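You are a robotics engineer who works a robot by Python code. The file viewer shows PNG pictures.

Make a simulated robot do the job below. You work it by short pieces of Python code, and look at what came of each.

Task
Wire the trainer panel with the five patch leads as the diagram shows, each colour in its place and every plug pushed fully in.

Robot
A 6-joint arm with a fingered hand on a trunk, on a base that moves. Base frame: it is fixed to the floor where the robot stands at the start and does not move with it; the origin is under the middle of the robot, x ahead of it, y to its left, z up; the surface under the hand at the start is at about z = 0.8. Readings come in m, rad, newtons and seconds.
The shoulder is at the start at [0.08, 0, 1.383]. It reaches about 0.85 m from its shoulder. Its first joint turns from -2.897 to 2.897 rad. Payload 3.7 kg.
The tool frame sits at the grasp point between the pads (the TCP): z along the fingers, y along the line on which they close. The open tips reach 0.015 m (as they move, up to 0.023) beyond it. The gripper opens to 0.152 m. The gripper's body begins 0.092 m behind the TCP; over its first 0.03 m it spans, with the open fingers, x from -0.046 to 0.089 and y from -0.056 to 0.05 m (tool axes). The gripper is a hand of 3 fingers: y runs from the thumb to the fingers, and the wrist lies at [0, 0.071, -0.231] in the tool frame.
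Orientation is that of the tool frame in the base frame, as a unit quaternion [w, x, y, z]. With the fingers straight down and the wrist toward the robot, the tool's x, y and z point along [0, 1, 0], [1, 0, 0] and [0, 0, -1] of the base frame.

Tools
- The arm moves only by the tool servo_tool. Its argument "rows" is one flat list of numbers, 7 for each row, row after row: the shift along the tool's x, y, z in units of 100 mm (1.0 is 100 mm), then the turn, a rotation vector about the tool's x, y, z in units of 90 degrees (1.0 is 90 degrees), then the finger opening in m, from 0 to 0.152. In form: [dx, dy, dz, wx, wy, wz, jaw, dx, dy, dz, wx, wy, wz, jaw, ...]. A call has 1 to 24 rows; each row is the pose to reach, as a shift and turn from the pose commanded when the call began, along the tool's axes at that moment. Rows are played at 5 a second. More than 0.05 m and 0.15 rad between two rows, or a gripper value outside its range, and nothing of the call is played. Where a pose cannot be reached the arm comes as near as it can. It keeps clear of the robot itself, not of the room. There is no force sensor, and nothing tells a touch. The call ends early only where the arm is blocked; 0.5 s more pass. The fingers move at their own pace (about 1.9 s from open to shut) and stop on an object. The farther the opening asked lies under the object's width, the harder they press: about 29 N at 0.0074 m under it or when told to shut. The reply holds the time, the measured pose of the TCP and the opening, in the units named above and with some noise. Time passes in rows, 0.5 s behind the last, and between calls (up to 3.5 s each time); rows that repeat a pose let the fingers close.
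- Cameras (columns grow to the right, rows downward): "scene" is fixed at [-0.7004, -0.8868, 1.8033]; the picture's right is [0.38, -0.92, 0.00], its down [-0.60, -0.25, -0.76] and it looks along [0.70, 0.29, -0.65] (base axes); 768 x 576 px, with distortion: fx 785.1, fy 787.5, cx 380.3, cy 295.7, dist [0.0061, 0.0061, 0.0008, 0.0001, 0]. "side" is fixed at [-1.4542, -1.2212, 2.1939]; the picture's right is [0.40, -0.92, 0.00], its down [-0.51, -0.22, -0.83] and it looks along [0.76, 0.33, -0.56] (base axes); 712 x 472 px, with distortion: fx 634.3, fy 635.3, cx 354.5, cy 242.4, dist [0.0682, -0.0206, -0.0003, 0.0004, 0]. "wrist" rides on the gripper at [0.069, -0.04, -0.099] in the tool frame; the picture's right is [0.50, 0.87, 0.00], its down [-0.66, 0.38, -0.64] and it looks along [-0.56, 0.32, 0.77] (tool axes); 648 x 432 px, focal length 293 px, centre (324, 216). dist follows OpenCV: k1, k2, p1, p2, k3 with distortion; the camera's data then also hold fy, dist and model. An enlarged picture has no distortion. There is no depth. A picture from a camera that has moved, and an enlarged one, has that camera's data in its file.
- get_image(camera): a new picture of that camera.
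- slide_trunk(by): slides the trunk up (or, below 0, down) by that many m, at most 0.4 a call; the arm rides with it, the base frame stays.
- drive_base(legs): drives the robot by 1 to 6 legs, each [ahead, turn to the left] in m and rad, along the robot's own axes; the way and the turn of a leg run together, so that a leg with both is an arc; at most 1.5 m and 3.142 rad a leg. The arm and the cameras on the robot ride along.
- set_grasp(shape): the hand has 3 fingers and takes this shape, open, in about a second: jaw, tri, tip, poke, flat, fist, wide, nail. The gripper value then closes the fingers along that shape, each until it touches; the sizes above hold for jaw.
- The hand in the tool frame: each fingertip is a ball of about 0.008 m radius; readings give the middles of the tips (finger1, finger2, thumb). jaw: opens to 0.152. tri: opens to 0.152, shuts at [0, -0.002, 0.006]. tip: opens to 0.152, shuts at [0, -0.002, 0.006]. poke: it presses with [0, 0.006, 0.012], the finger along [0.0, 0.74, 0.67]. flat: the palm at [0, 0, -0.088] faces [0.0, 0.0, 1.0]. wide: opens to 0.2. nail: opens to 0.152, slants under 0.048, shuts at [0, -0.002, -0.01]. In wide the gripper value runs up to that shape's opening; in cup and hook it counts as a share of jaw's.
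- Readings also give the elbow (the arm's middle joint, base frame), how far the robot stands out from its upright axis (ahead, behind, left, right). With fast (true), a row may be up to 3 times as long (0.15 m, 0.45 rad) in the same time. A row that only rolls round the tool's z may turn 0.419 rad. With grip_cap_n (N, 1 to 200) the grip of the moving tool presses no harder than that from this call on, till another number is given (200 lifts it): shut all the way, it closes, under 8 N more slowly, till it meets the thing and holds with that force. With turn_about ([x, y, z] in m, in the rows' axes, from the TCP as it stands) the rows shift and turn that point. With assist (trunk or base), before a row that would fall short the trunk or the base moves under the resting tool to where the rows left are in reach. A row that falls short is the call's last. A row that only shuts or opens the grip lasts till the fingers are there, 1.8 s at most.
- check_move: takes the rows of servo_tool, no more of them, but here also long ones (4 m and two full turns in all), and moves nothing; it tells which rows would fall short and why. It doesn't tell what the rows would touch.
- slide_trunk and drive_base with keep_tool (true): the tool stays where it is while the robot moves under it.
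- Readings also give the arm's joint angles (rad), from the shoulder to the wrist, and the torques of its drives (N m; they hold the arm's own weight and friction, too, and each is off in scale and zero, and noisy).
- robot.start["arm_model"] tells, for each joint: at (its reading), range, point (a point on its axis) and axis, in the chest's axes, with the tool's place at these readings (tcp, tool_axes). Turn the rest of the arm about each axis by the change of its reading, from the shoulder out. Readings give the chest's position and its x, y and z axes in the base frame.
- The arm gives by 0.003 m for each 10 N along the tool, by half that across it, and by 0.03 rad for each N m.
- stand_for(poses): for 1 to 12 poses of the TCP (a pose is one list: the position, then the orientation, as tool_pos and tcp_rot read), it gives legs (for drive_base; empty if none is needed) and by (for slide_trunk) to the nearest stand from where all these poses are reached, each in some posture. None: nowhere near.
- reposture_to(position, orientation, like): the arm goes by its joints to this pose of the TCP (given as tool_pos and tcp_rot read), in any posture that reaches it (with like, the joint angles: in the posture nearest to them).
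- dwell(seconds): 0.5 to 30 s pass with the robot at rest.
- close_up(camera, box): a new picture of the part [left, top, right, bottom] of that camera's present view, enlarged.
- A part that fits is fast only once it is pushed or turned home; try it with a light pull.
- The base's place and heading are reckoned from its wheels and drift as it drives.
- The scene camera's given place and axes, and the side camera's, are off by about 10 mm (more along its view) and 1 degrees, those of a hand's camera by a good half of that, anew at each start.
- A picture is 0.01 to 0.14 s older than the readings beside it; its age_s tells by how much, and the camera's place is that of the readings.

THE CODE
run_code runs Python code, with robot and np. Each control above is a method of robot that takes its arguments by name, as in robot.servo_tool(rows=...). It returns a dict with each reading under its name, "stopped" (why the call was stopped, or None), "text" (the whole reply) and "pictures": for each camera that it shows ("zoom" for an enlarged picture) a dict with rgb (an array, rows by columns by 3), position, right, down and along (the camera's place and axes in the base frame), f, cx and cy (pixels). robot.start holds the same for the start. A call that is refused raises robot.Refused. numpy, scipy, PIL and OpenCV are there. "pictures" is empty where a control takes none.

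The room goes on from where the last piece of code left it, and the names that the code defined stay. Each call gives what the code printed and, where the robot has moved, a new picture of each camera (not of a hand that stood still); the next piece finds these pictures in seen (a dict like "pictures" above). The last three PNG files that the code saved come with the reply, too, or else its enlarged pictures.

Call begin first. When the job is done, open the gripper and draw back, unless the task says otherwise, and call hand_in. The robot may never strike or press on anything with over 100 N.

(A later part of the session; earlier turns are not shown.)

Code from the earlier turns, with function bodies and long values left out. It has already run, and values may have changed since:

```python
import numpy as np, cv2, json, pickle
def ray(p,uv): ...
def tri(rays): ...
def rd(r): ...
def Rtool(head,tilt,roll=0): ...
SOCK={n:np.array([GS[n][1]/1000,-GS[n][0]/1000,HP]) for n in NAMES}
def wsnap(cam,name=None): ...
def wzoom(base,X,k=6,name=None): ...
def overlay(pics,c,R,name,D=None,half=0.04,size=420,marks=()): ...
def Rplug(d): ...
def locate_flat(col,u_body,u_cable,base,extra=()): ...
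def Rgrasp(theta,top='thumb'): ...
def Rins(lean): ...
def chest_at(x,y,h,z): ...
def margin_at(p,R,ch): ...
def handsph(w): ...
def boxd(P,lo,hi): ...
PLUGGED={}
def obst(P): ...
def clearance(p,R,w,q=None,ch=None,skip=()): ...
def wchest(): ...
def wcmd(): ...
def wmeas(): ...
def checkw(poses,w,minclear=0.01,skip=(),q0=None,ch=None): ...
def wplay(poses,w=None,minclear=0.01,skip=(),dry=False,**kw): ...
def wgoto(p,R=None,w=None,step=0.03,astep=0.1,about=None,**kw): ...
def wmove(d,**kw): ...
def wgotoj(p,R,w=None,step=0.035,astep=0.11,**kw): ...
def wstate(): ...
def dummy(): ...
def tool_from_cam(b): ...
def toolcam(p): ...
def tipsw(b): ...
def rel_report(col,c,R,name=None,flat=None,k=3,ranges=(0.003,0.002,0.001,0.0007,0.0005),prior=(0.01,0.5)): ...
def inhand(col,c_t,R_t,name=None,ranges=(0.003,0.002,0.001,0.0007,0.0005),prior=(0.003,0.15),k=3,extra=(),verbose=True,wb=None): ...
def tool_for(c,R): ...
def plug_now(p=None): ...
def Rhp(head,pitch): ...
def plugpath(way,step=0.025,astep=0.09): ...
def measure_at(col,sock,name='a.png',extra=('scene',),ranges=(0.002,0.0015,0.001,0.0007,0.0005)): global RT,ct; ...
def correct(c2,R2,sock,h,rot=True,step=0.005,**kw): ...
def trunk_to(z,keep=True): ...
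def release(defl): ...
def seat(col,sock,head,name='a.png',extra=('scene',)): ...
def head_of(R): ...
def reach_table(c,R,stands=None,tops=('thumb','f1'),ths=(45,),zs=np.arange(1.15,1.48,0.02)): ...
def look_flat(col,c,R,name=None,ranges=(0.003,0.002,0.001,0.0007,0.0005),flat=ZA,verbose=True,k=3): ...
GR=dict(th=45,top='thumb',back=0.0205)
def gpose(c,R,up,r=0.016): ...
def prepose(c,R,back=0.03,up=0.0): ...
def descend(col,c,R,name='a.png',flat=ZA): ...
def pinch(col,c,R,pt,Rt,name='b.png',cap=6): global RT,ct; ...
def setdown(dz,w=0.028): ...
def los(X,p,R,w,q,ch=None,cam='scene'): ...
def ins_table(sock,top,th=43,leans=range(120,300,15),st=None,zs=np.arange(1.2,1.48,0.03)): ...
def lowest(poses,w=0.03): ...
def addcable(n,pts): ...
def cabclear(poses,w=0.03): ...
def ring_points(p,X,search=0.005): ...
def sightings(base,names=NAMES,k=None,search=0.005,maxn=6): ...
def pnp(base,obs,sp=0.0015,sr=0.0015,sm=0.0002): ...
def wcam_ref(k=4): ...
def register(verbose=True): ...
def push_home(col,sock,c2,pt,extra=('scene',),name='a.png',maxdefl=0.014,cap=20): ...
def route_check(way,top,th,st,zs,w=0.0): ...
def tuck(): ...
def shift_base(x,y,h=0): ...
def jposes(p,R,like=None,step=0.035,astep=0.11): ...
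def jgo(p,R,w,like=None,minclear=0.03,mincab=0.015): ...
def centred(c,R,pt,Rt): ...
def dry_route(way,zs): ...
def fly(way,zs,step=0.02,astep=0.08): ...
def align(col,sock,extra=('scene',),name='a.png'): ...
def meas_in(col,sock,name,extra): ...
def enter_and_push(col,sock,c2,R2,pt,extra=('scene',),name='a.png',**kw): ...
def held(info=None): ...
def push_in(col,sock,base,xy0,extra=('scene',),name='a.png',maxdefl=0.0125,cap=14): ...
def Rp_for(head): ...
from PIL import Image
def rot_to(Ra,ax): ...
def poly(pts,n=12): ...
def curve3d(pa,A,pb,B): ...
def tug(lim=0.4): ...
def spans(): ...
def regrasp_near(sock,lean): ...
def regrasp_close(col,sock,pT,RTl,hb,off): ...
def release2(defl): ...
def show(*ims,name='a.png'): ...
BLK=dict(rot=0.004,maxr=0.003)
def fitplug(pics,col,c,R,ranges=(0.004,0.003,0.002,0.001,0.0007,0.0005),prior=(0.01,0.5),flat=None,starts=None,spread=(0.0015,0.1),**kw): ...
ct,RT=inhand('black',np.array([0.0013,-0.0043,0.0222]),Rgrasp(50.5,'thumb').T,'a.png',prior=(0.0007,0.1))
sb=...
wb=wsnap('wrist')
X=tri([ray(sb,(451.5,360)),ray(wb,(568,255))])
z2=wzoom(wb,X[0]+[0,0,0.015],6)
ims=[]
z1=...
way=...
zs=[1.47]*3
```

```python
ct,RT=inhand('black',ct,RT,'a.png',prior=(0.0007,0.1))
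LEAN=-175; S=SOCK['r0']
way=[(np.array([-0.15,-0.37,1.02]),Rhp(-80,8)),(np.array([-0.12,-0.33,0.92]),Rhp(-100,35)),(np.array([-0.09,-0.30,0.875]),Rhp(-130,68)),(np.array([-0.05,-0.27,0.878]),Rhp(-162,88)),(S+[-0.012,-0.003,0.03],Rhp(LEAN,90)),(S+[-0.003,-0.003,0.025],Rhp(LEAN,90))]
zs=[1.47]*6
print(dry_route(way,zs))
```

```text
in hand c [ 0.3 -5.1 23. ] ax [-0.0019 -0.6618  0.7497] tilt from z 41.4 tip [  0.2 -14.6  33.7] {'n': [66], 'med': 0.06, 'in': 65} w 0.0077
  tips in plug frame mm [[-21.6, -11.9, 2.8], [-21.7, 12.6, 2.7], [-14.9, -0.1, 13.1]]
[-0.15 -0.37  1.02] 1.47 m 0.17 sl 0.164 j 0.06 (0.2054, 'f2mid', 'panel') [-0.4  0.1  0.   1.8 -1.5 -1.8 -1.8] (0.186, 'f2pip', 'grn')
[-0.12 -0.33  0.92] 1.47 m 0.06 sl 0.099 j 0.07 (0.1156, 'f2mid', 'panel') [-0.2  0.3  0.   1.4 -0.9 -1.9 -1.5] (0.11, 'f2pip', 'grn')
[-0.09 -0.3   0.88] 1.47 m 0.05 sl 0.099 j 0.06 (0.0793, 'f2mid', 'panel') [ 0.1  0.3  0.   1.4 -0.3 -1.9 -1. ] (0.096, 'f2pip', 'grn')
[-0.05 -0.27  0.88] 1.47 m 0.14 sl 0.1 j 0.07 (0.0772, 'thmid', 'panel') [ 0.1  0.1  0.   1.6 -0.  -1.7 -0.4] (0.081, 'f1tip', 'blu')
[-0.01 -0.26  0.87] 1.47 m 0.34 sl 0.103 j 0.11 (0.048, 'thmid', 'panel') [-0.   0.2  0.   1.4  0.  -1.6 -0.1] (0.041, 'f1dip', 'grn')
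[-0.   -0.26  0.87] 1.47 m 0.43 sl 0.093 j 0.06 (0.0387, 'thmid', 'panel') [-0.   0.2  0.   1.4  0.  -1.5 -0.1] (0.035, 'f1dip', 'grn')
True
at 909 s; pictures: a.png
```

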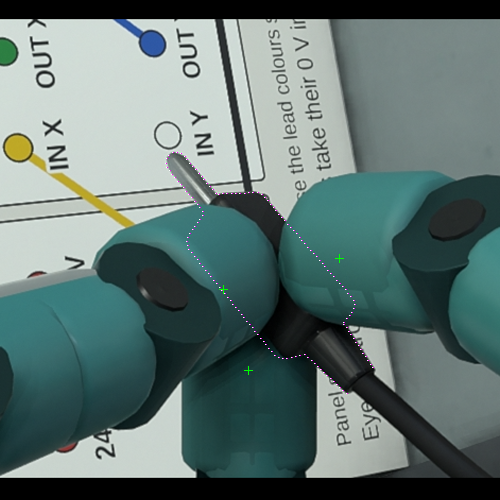

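```python
way[1]=(np.array([-0.125,-0.34,0.895]),Rhp(-97,30)); way[2]=(np.array([-0.095,-0.305,0.862]),Rhp(-130,68))
if dry_route(way,zs):
    fly(way,zs)
    c2,R2,pt,Rt=measure_at('black','r0','a.png',('scene',))
```

```text
[-0.15 -0.37  1.02] 1.47 m 0.17 sl 0.164 j 0.06 (0.2054, 'f2mid', 'panel') [-0.4  0.1  0.   1.8 -1.5 -1.8 -1.8] (0.186, 'f2pip', 'grn')
[-0.12 -0.34  0.9 ] 1.47 m 0.11 sl 0.08 j 0.07 (0.0923, 'f2mid', 'panel') [-0.2  0.3  0.   1.3 -1.  -1.9 -1.4] (0.111, 'f2pip', 'grn')
[-0.1  -0.3   0.86] 1.47 m 0.12 sl 0.08 j 0.06 (0.0685, 'f2mid', 'panel') [ 0.1  0.2  0.   1.4 -0.3 -1.8 -1. ] (0.1, 'f2pip', 'grn')
[-0.05 -0.27  0.88] 1.47 m 0.19 sl 0.094 j 0.08 (0.0685, 'f2mid', 'panel') [ 0.1  0.1  0.   1.6 -0.  -1.7 -0.4] (0.081, 'f1tip', 'blu')
[-0.01 -0.26  0.87] 1.47 m 0.34 sl 0.103 j 0.11 (0.048, 'thmid', 'panel') [-0.   0.2  0.   1.4  0.  -1.6 -0.1] (0.041, 'f1dip', 'grn')
[-0.   -0.26  0.87] 1.47 m 0.43 sl 0.093 j 0.06 (0.0387, 'thmid', 'panel') [-0.   0.2  0.   1.4  0.  -1.5 -0.1] (0.035, 'f1dip', 'grn')
pnp 3 tip-sock [-1.24 -3.   12.07] face-sock [-1.91 -2.93 26.35] ax [ 0.0471 -0.0054 -0.9989] {'n': [63, 31], 'med': 0.11, 'in': 81} ct [ 0.2 -4.3 23.7] tilt 38.7 tool-cmd [ 0.1 -0.   1.3]
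   tq [0.29, 8.87, 0.29, 3.61, 0.13, 0.15, -0.04] w 0.0072
at 917 s; pictures: scene, wrist, side, a.png
```

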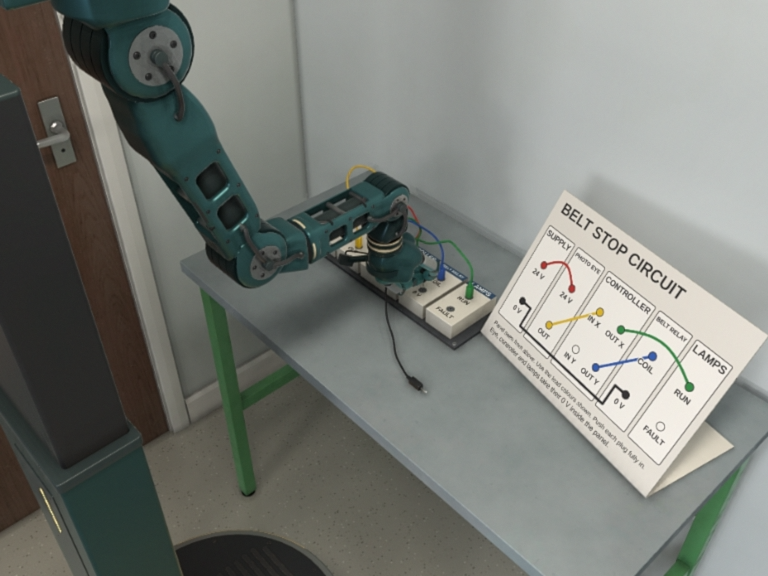

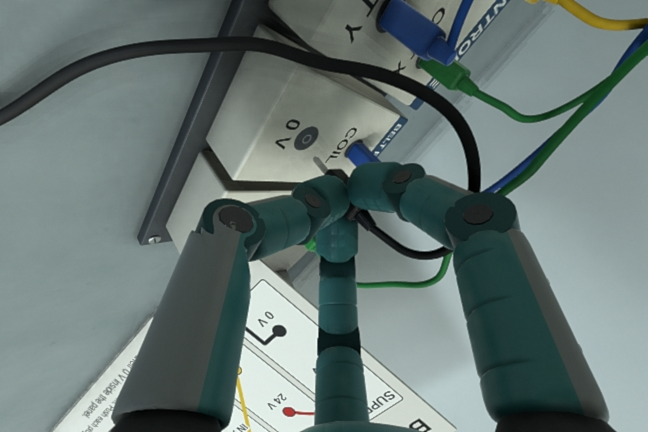

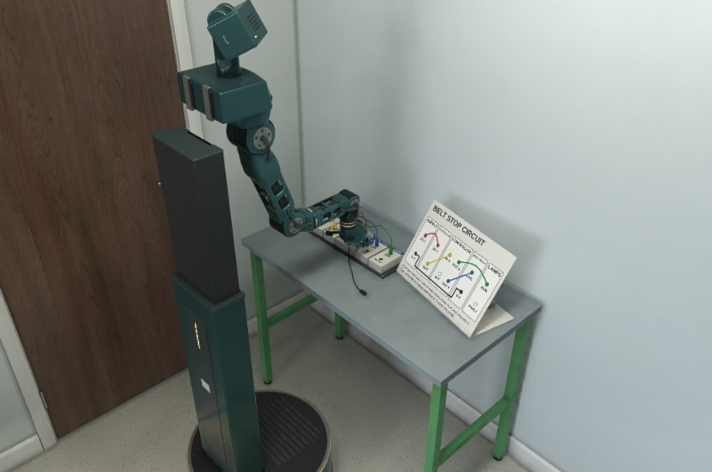

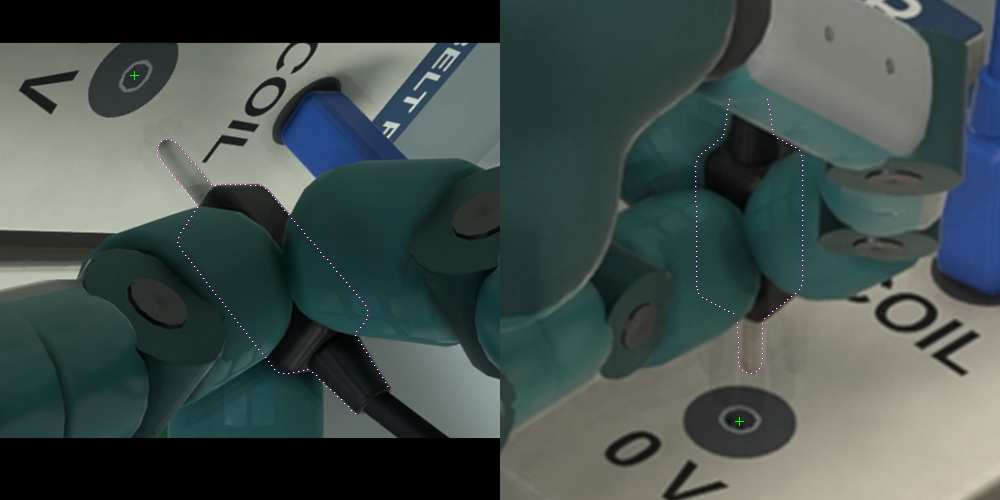

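```python
c2,R2,pt,Rt=align('black','r0')
```

```text
pnp 3 tip-sock [-1.11 -3.06 12.08] face-sock [-1.91 -2.92 26.36] ax [ 0.056  -0.0098 -0.9984] {'n': [65, 31], 'med': 0.14, 'in': 85} ct [ 0.2 -4.3 23.7] tilt 38.2 tool-cmd [ 0.1 -0.   1.3]
   tq [0.29, 8.87, 0.29, 3.61, 0.13, 0.15, -0.04] w 0.0072
pnp 3 tip-sock [-0.84  0.36  3.24] face-sock [-0.78  0.24 17.54] ax [-0.0045  0.008  -1.    ] {'n': [53, 40], 'med': 0.38, 'in': 70} ct [ 0.  -3.6 24.3] tilt 38.5 tool-cmd [-1.6  0.4  1.6]
   tq [-0.5, 9.09, 0.23, 3.41, 0.15, 0.04, 0.02] w 0.0072
pnp 3 tip-sock [-1.06  0.07  3.39] face-sock [-0.97  0.   17.69] ax [-0.0066  0.0048 -1.    ] {'n': [56, 40], 'med': 0.31, 'in': 72} ct [ 0.4 -4.2 23.6] tilt 38.7 tool-cmd [-1.4  0.1  2.4]
   tq [-0.05, 9.67, 0.37, 3.32, 0.06, 0.15, -0.01] w 0.0072
pnp 3 tip-sock [0.34 0.34 1.97] face-sock [ 0.38  0.31 16.27] ax [-0.0028  0.0018 -1.    ] {'n': [52, 40], 'med': 0.28, 'in': 70} ct [ 0.1 -4.1 24. ] tilt 38.5 tool-cmd [-1.2  0.7  2.2]
   tq [-0.72, 9.67, 0.62, 3.29, 0.07, 0.18, 0.0] w 0.0072
at 919 s; pictures: scene, wrist, side, a.png
```

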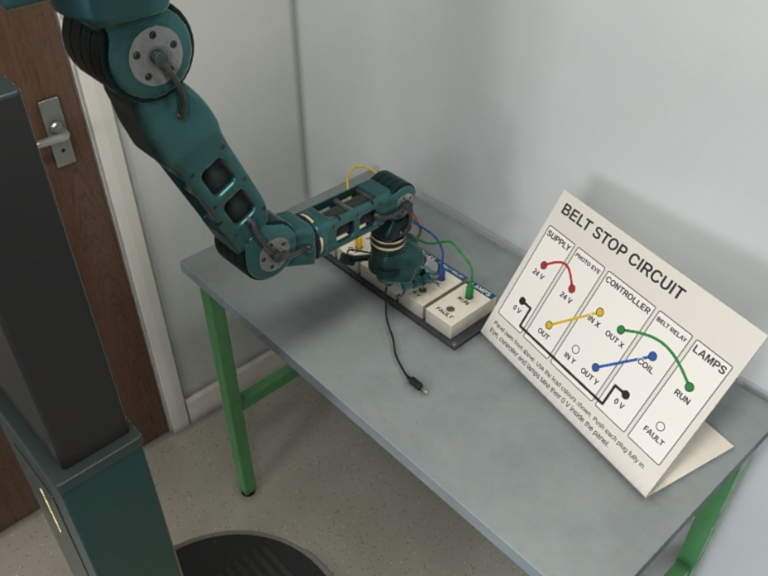

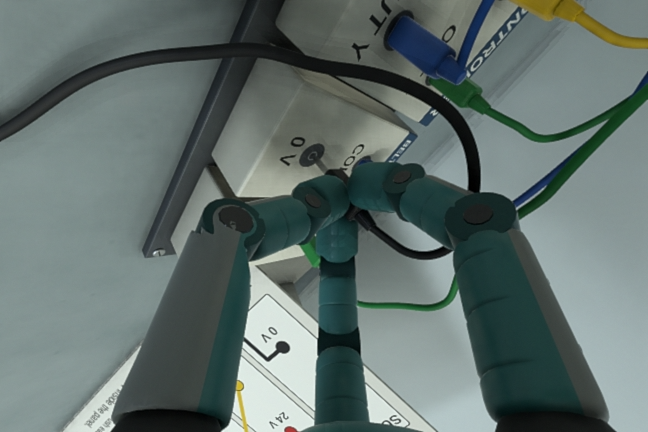

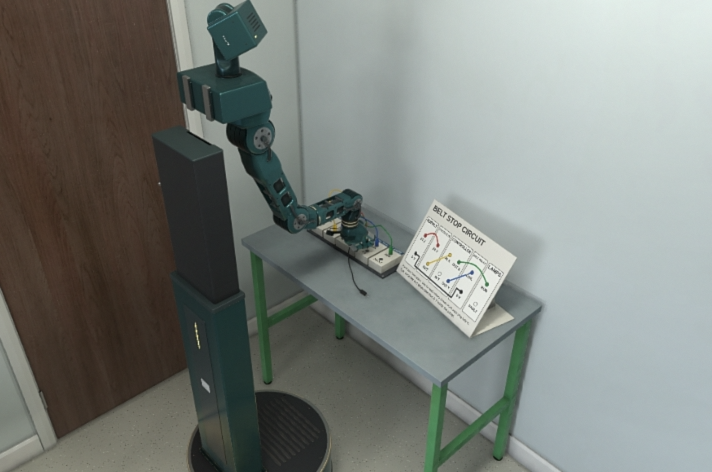

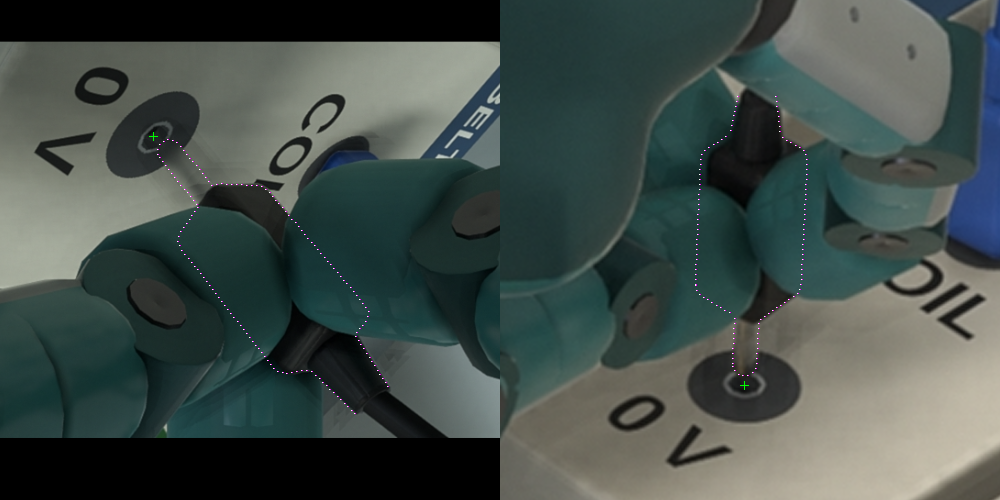

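```python
BLK.update(rot=0.03,maxr=0.002)
ok,c2,R2,pt,defl=enter_and_push('black','r0',c2,R2,pt,cap=17,maxdefl=0.0095)
print(ok,defl)
```

```text
pnp 2 tip-sock [ 0.48  0.11 -2.51] face-sock [ 0.49  0.2  11.79] ax [-0.0009 -0.0061 -1.    ] {'n': [44, 21], 'med': 0.2, 'in': 55} ct [-0.1 -3.9 23.9] tilt 38.4 tool-cmd [-0.9  1.   2. ]
   tq [0.36, 9.24, 0.25, 3.18, 0.11, 0.04, -0.05] w 0.0072
pnp 2 tip-sock [-0.01  0.01 -3.92] face-sock [ 0.07  0.1  10.38] ax [-0.0052 -0.006  -1.    ] {'n': [41, 18], 'med': 0.21, 'in': 50} ct [ 0.  -3.9 23.3] tilt 38.8 tool-cmd [-1.   0.9  3.2]
   tq [-0.07, 7.78, 0.03, 2.41, 0.01, -0.09, 0.07] w 0.0072
pnp 2 tip-sock [-0.02  0.05 -6.89] face-sock [ 0.05 -0.08  7.41] ax [-0.0046  0.0094 -0.9999] {'n': [37, 17], 'med': 0.3, 'in': 46} ct [ 0.5 -3.9 23.1] tilt 38.7 tool-cmd [-0.9  0.2  3. ]
   tq [0.1, 8.25, 0.29, 2.28, 0.02, -0.1, -0.07] w 0.0072
pnp 2 tip-sock [-0.02  0.01 -7.54] face-sock [0.03 0.03 6.76] ax [-0.0033 -0.0013 -1.    ] {'n': [37, 15], 'med': 0.23, 'in': 44} ct [ 0.2 -3.6 22.8] tilt 38.8 tool-cmd [-1.   0.1  4.8]
   tq [-0.69, 7.21, 0.35, 1.62, 0.06, -0.22, 0.02] w 0.007
pnp 2 tip-sock [-0.02 -0.06 -8.46] face-sock [0.03 0.13 5.84] ax [-0.0034 -0.0137 -0.9999] {'n': [35, 10], 'med': 0.25, 'in': 41} ct [-0.1 -2.9 22.1] tilt 38.8 tool-cmd [-1.2  0.3  6. ]
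   tq [-0.92, 6.88, 0.18, 2.09, 0.15, 0.03, -0.03] w 0.008
pnp 2 tip-sock [-0.01 -0.08 -9.44] face-sock [0.01 0.1  4.86] ax [-0.0015 -0.0125 -0.9999] {'n': [41, 5], 'med': 0.19, 'in': 42} ct [-0.  -1.7 21.4] tilt 38.9 tool-cmd [-1.9  0.2  6.7]
   tq [-0.63, 6.37, 0.38, 1.13, 0.07, -0.2, -0.03] w 0.008
pnp 3 tip-sock [ -0.01  -0.12 -13.51] face-sock [0.   0.04 0.79] ax [-0.0009 -0.0112 -0.9999] {'n': [33, 7], 'med': 0.22, 'in': 34} ct [ 0.  -1.8 21.6] tilt 38.7 tool-cmd [-2.4 -0.1  5.9]
   tq [-0.15, 7.33, 0.27, 1.66, 0.07, 0.15, 0.0] w 0.0074
pnp 3 tip-sock [ -0.01  -0.08 -13.64] face-sock [0.   0.04 0.66] ax [-0.0007 -0.0084 -1.    ] {'n': [34, 2], 'med': 0.18, 'in': 34} ct [-0.1 -1.1 21.4] tilt 38.9 tool-cmd [-3.4 -0.1  8.1]
   tq [-0.96, 6.33, 0.25, 0.56, 0.28, 0.03, -0.09] w 0.0068
pnp 3 tip-sock [ -0.01  -0.09 -13.68] face-sock [0.01 0.03 0.62] ax [-0.0018 -0.0081 -1.    ] {'n': [37, 1], 'med': 0.27, 'in': 36} ct [-0.1  0.2 20.6] tilt 38.9 tool-cmd [-4.5 -0.2  9.6]
   tq [-0.79, 6.92, 0.39, 0.96, 0.28, 0.61, -0.04] w 0.0073
limit 0.007436353731521406
False 0.007436353731521406
at 930 s; pictures: scene, wrist, side, a.png
```

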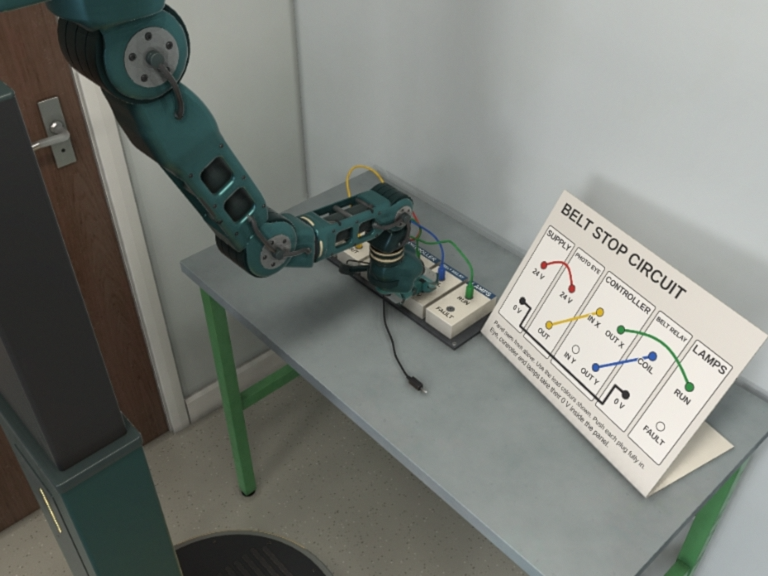

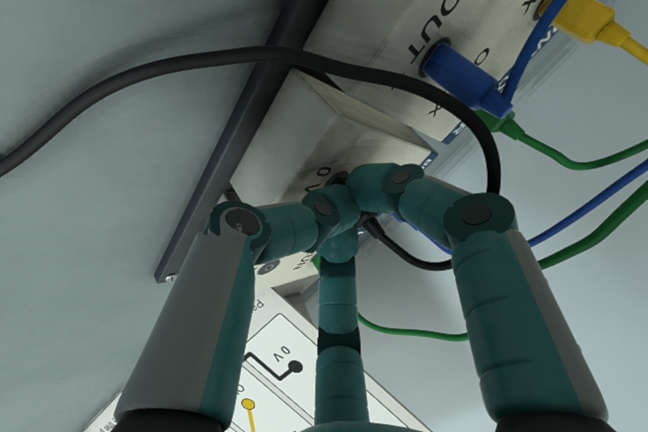

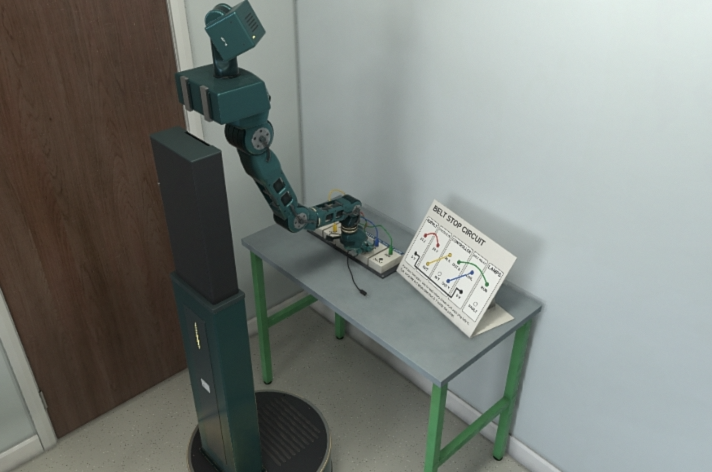

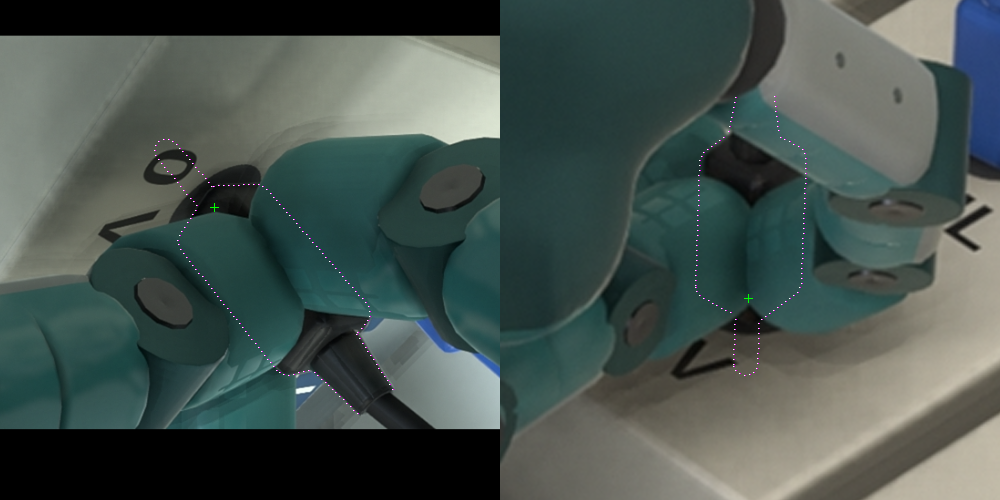

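```python
release2(defl); PLUGGED['r0']='black'; BLK.update(rot=0.1,maxr=0.002); seat('black','r0',LEAN,'b.png')
```

```text
seat r0 [ 0.15  0.19 -2.79] [-0.0037 -0.0008 -1.    ] {'n': [84, 64], 'med': 0.24, 'in': 111} pnp 5
at 934 s; pictures: scene, wrist, side, b.png
```

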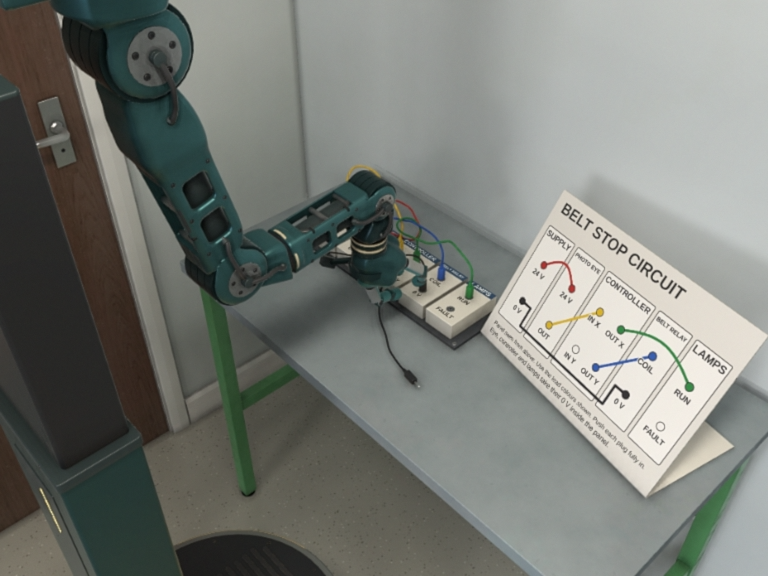

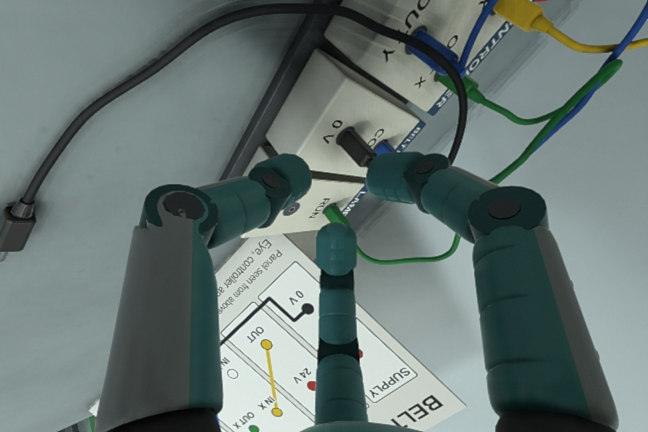

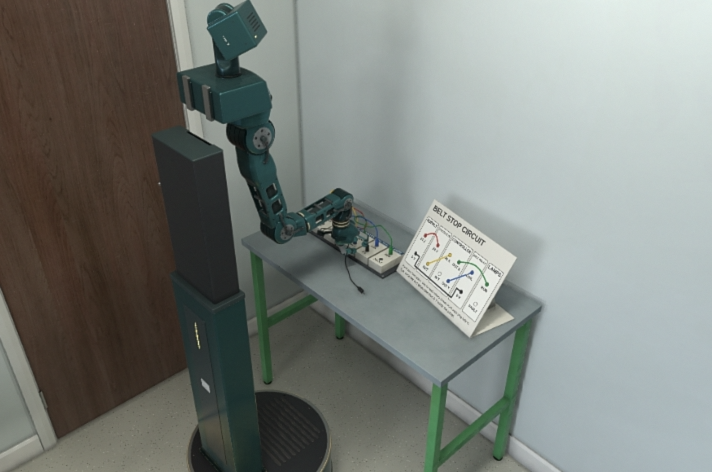

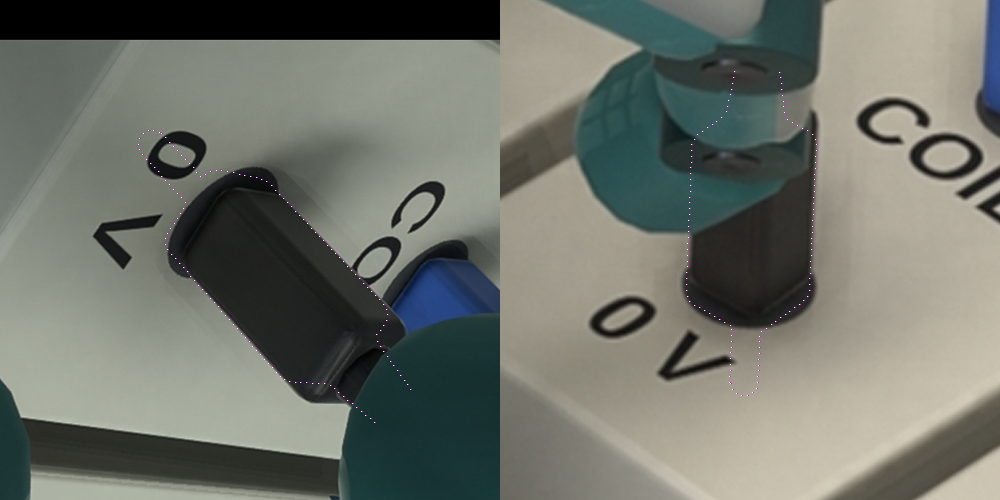

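```python
wmove([-0.04,-0.025,0.03]); wgoto([-0.13,-0.36,0.98],Rtool(-10,52))
S=SOCK['r0']; sb=wsnap('scene'); pics=[wzoom(sb,S+[0,0,0.015],6),wzoom(wsnap('side'),S+[0,0,0.015],6)]
overlay(pics,S+[0,0,0.0005],Rhp(-175,90),'b.png',size=500,half=0.03)
BLK.update(rot=0)
c,R,info,pics=locate_flat('black',(410,377),(401,367),sb); print(c,head_of(R),info); overlay(pics,c,R,'a.png')
reach_table(c,R)
reach_table(c,R,stands=[(-0.556,-0.2,0),(-0.556,-0.12,0),(-0.556,-0.05,0),(-0.556,-0.28,50)])
```

```text
[-0.1514 -0.393   0.8075] -99.69434140472855 {'n': [128], 'med': 0.17, 'in': 116}
[-0.56 -0.28  0.6 ] thumb45 -0.03@1.39 (0.0115, 'f1mid', 'table') | f145 0.35@1.29 (0.0115, 'f2mid', 'table')
[-0.56 -0.2   0.  ] thumb45 0.14@1.39 (0.0115, 'f1mid', 'table') | f145 0.53@1.31 (0.0115, 'f2mid', 'table')
[-0.56 -0.12  0.  ] thumb45 0.34@1.37 (0.0115, 'f1mid', 'table') | f145 0.72@1.35 (0.0115, 'f2mid', 'table')
[-0.56 -0.05  0.  ] thumb45 0.51@1.35 (0.0115, 'f1mid', 'table') | f145 0.91@1.37 (0.0115, 'f2mid', 'table')
[-0.56 -0.28 50.  ] thumb45 0.10@1.37 (0.0115, 'f1mid', 'table') | f145 0.50@1.29 (0.0115, 'f2mid', 'table')
at 936 s; pictures: scene, wrist, side, b.png, a.png
```

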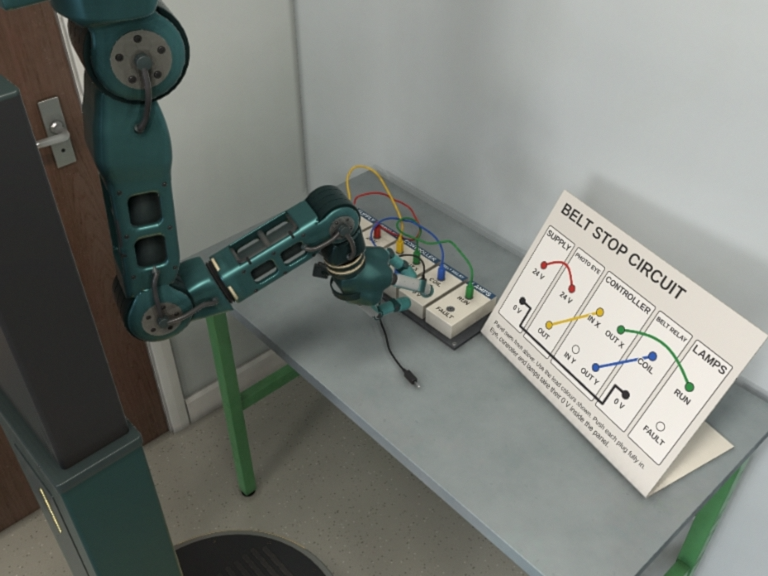

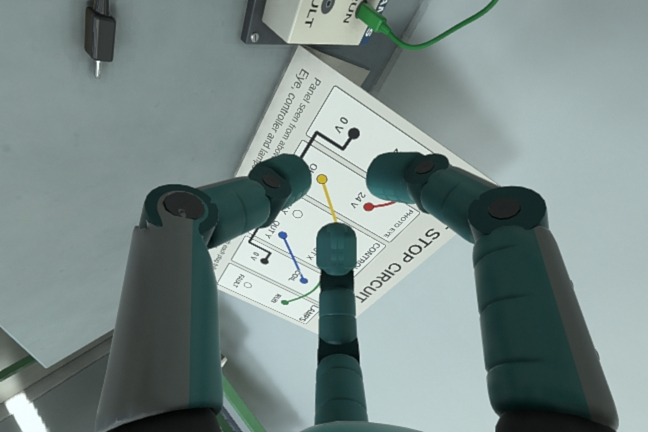

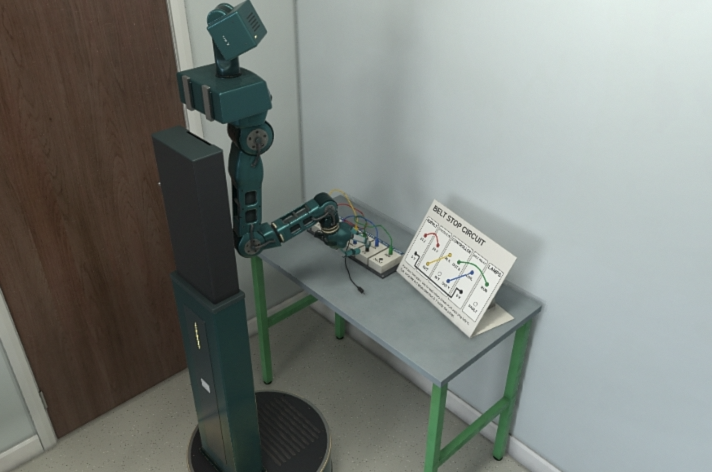

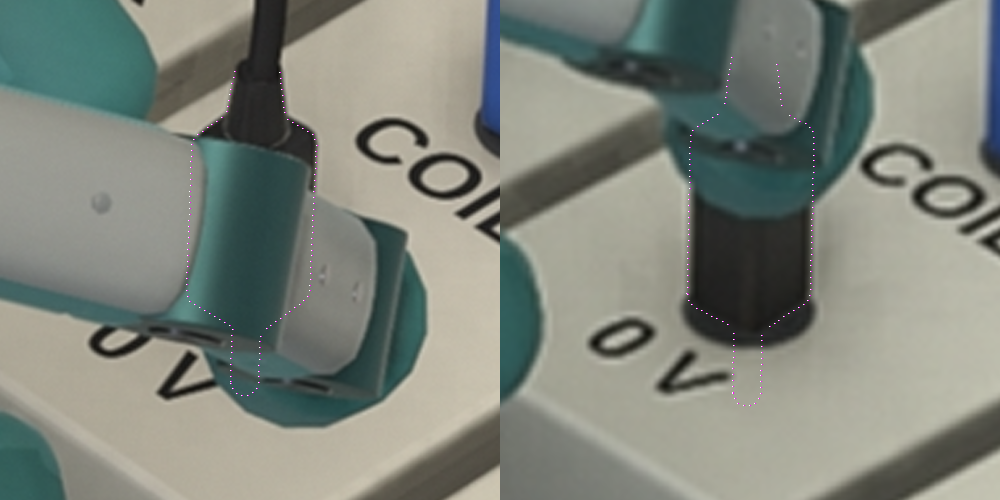

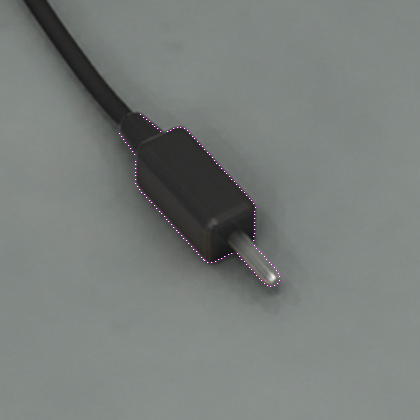

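```python
addcable('blk',[(0.0,-0.257,0.88),(0.003,-0.245,0.91),(-0.015,-0.215,0.905),(-0.06,-0.215,0.87),(-0.11,-0.26,0.83)])
tuck(); shift_base(-0.556,-0.09)
jgo(np.array([-0.10,-0.17,1.0]),Rtool(-10,25,70),0.12)
register(); dummy()
```

```text
None resync
{'ok': True, 'margin': 0.16, 'slack': 0.153, 'jump': 0.08, 'clear': (0.1366, 'thdip', 'table'), 'q': array([ 1.3504,  0.3001,  0.    ,  1.6999,  0.    , -1.85  , -0.0004])} (0.167, 'thdip', 'blk')
None [-0.5578 -0.0887  1.465 ] 0.45443790411526735
cable (0.1, 'thtip', 'blk') lowest 0.953
{'ok': True, 'margin': 0.03, 'slack': 0.154, 'jump': 0.07, 'clear': (0.1243, 'thtip', 'plug_outy'), 'q': array([ 0.4394,  0.112 ,  0.    ,  1.9368,  0.7333, -1.973 ,  1.142 ])}
register 6 [0.5148 3.1587 0.    ] 0.0708600185452001
register 6 [-0.063  -0.0023  0.    ] 0.011082304592201756
at 954 s; pictures: scene, wrist, side, z.png
```

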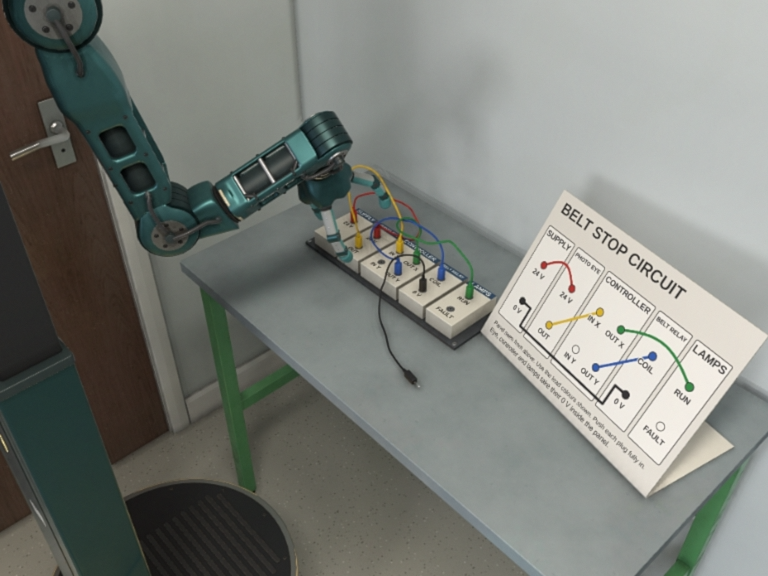

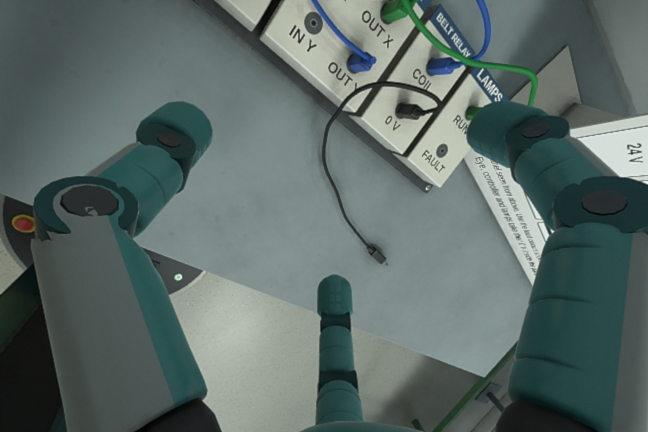

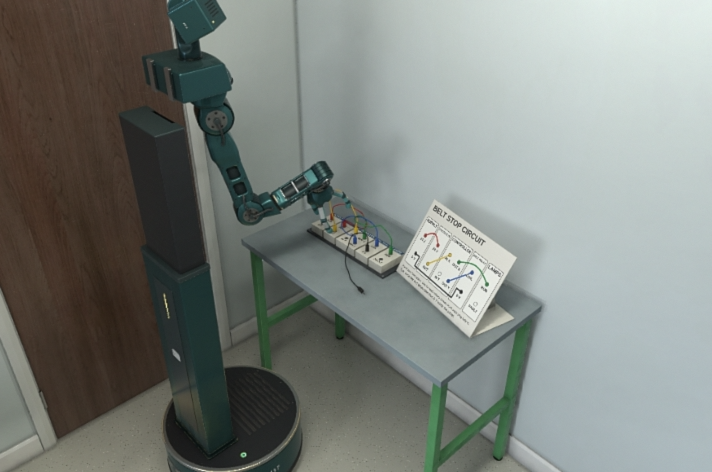

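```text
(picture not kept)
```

```python
sb=wsnap('scene'); c,R,info,pics=locate_flat('black',(410,377),(401,367),sb); print(c,head_of(R),info)
GR.update(top='thumb',th=45,dyaw=0,back=0.0205)
p,Rg=prepose(c,R,0.03,0.005)
jgo(p+[0,0,0.10],Rg,0.03)
trunk_to(1.35)
wgoto(p,Rg,w=0.03)
BLK.update(rot=0.02,maxr=0.005)
c,R,pt,Rt=look_flat('black',c,R,'a.png',ranges=(0.005,0.003,0.002,0.001,0.0007))
```

```text
[-0.1515 -0.3929  0.8075] -100.05947026857784 {'n': [126], 'med': 0.16, 'in': 110}
cable (0.018, 'f1tip', 'blk') lowest 0.883
{'ok': True, 'margin': 0.05, 'slack': 0.055, 'jump': 0.11, 'clear': (0.055, 'f1tip', 'plug_r0'), 'q': array([ 0.1509,  0.2715,  0.    ,  1.1006, -1.4789, -1.585 , -1.37  ])}
plug [-0.1496 -0.3914  0.8072] head -99.2 up [-0.001  0.002  1.   ] {'n': [116], 'med': 0.26, 'in': 106} tips [[-44.0, -20.5, 29.1], [-43.3, 18.5, 28.1], [-19.9, -1.7, 52.0]]
at 964 s; pictures: scene, wrist, side, a.png
```

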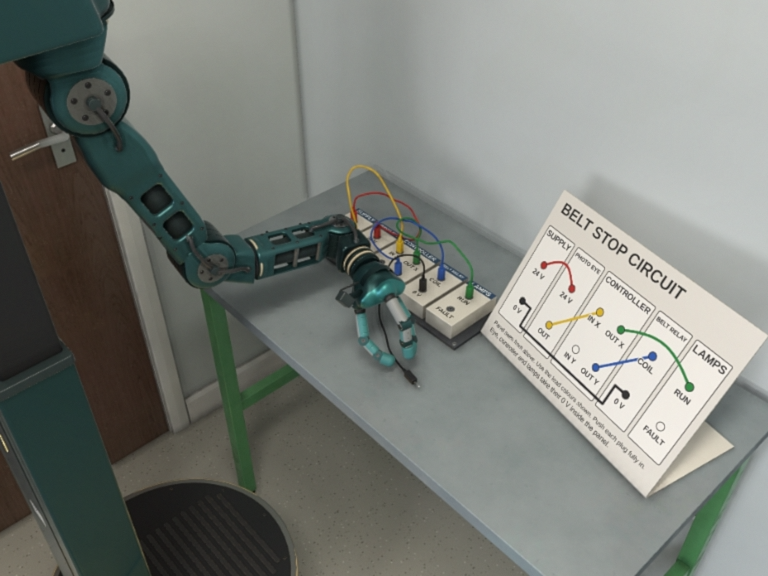

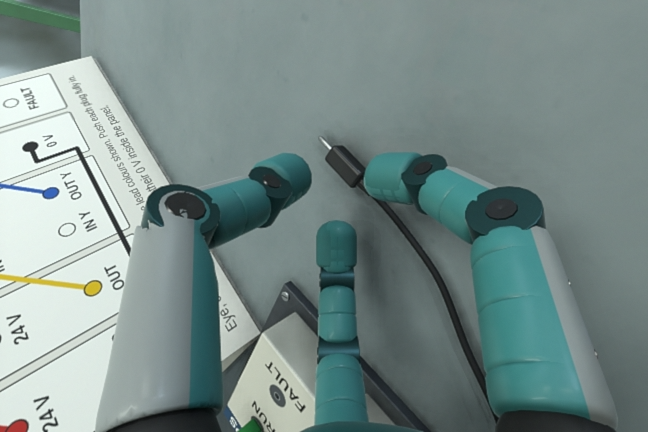

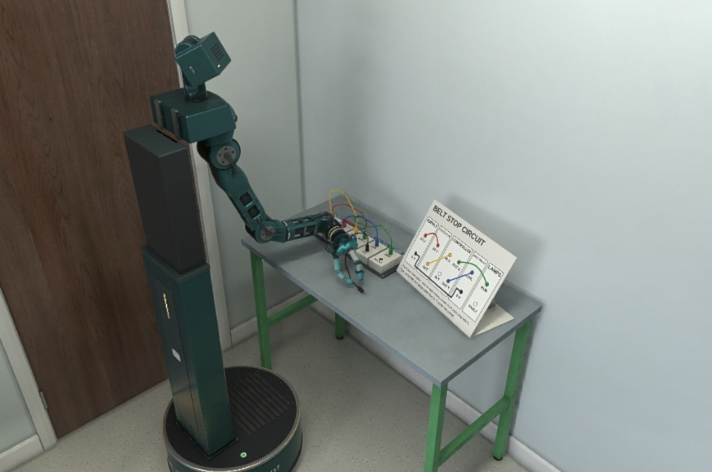

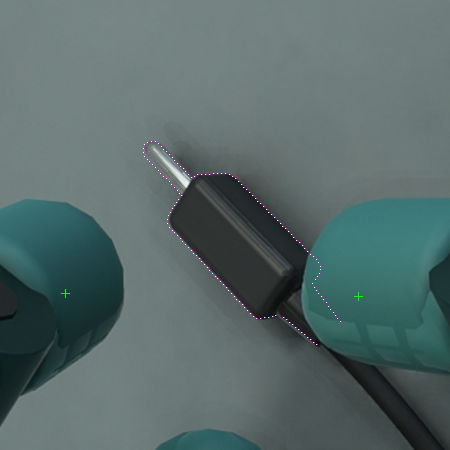

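```python
BLK.update(rot=0.004,maxr=0.003); R=Rhp(-99.5,0)
c,R,pt,Rt=descend('black',c,R)
print(centred(c,R,pt,Rt))
if centred(c,R,pt,Rt):
    pinch('black',c,R,pt,Rt,name='z.png',cap=7)
    BLK.update(rot=0.04,maxr=0.0015)
    ct,RT=inhand('black',np.array([0.0010,-0.0043,0.0226]),Rgrasp(50.5,'thumb').T,'b.png',prior=(0.0007,0.1))
```

```text
plug [-0.1496 -0.3913  0.8072] head -99.2 up [-0.     0.002  1.   ] {'n': [115], 'med': 0.25, 'in': 105} tips [[-43.8, -20.6, 29.1], [-43.2, 18.4, 28.1], [-19.8, -1.8, 52.0]]
plug [-0.1482 -0.3929  0.8067] head -99.1 up [-0.001  0.001  1.   ] {'n': [120], 'med': 0.54, 'in': 81} tips [[-20.8, -17.3, 12.2], [-20.5, 18.2, 11.7], [2.2, 1.1, 34.6]]
plug [-0.149  -0.3934  0.8068] head -99.2 up [-0.001 -0.     1.   ] {'n': [121], 'med': 0.43, 'in': 77} tips [[-22.8, -18.7, 7.4], [-22.9, 16.8, 7.0], [-0.1, -0.0, 29.9]]
True
plug [-0.1488 -0.3909  0.8071] head -98.5 up [-0.001  0.003  1.   ] {'n': [60], 'med': 0.51, 'in': 39} tips [[-18.8, -12.6, 1.7], [-21.0, 14.7, 1.1], [-3.7, 0.8, 17.4]]
in hand c [-1.3 -5.4 22.6] ax [-0.0055 -0.7082  0.706 ] tilt from z 45.1 tip [ -1.4 -15.6  32.7] {'n': [46], 'med': 0.34, 'in': 32} w 0.019
  tips in plug frame mm [[-21.4, -13.1, 2.5], [-21.7, 11.4, 4.1], [-9.6, -1.5, 17.6]]
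in hand c [-0.9 -5.3 21.8] ax [-0.0589 -0.6322  0.7726] tilt from z 39.4 tip [ -1.7 -14.4  32.9] {'n': [45], 'med': 0.51, 'in': 41} w 0.019
  tips in plug frame mm [[-21.6, -11.5, -0.6], [-20.7, 12.8, 2.2], [-10.7, -1.3, 16.1]]
at 977 s; pictures: scene, wrist, side, a.png, z.png, b.png
```

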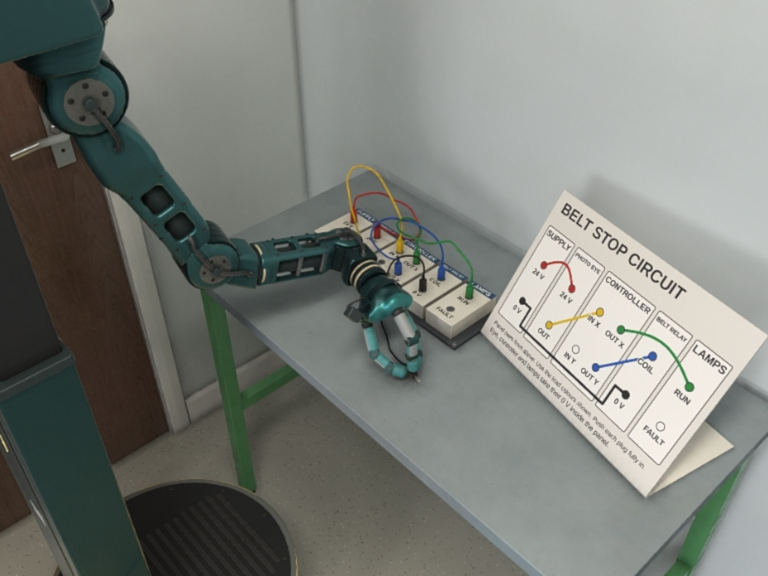

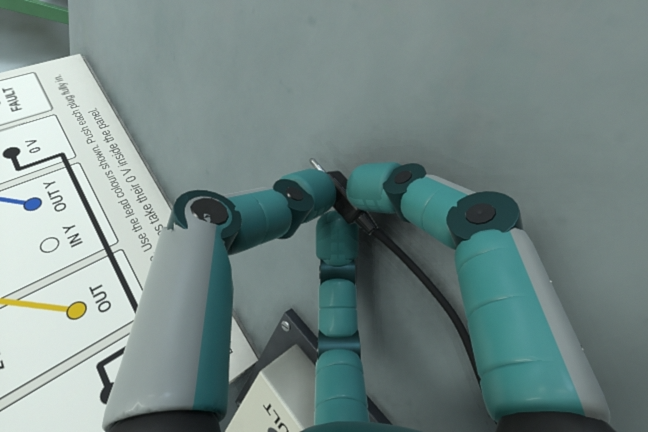

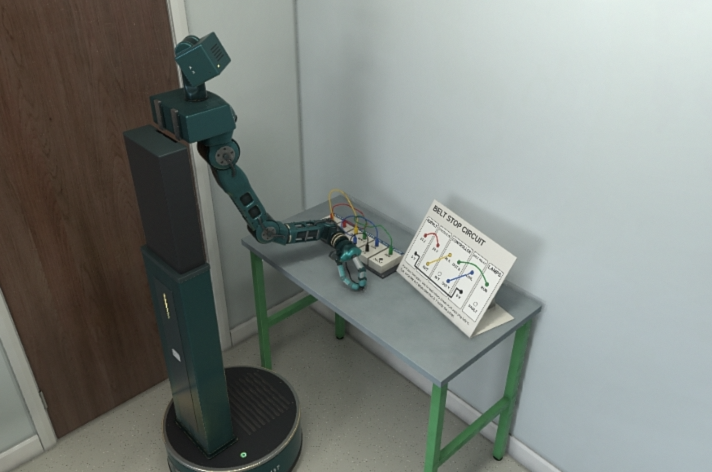

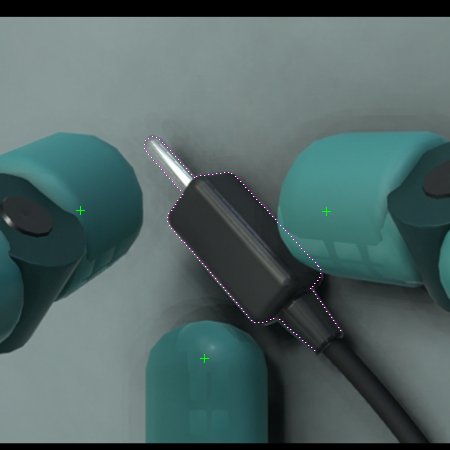

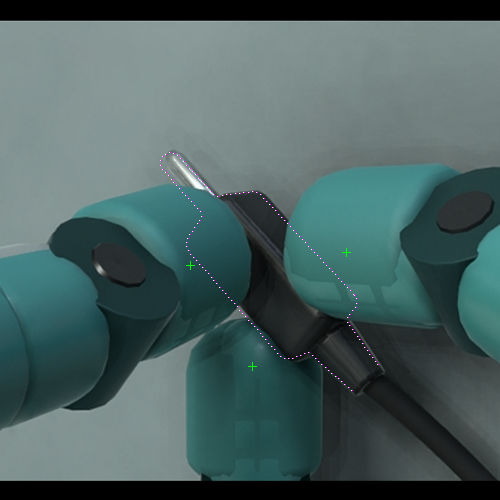

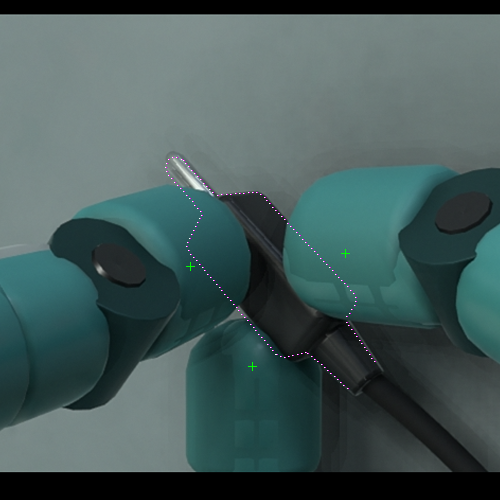

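```python
print(plug_now()[0])
setdown(0.0145)
p,Rg=prepose(c,R,0.03,0.005); wgoto(p,Rg,w=0.03)
BLK.update(rot=0.03,maxr=0.005)
c,R,pt,Rt=look_flat('black',c,R,'a.png',ranges=(0.005,0.003,0.002,0.001,0.0007))
```

```text
[-0.1491 -0.3938  0.819 ]
plug [-0.1495 -0.3926  0.8071] head -99.7 up [-0.001  0.     1.   ] {'n': [116], 'med': 0.25, 'in': 104} tips [[-44.6, -18.4, 26.3], [-45.0, 21.6, 26.9], [-20.6, 1.9, 51.2]]
at 983 s; pictures: scene, wrist, side, a.png
```

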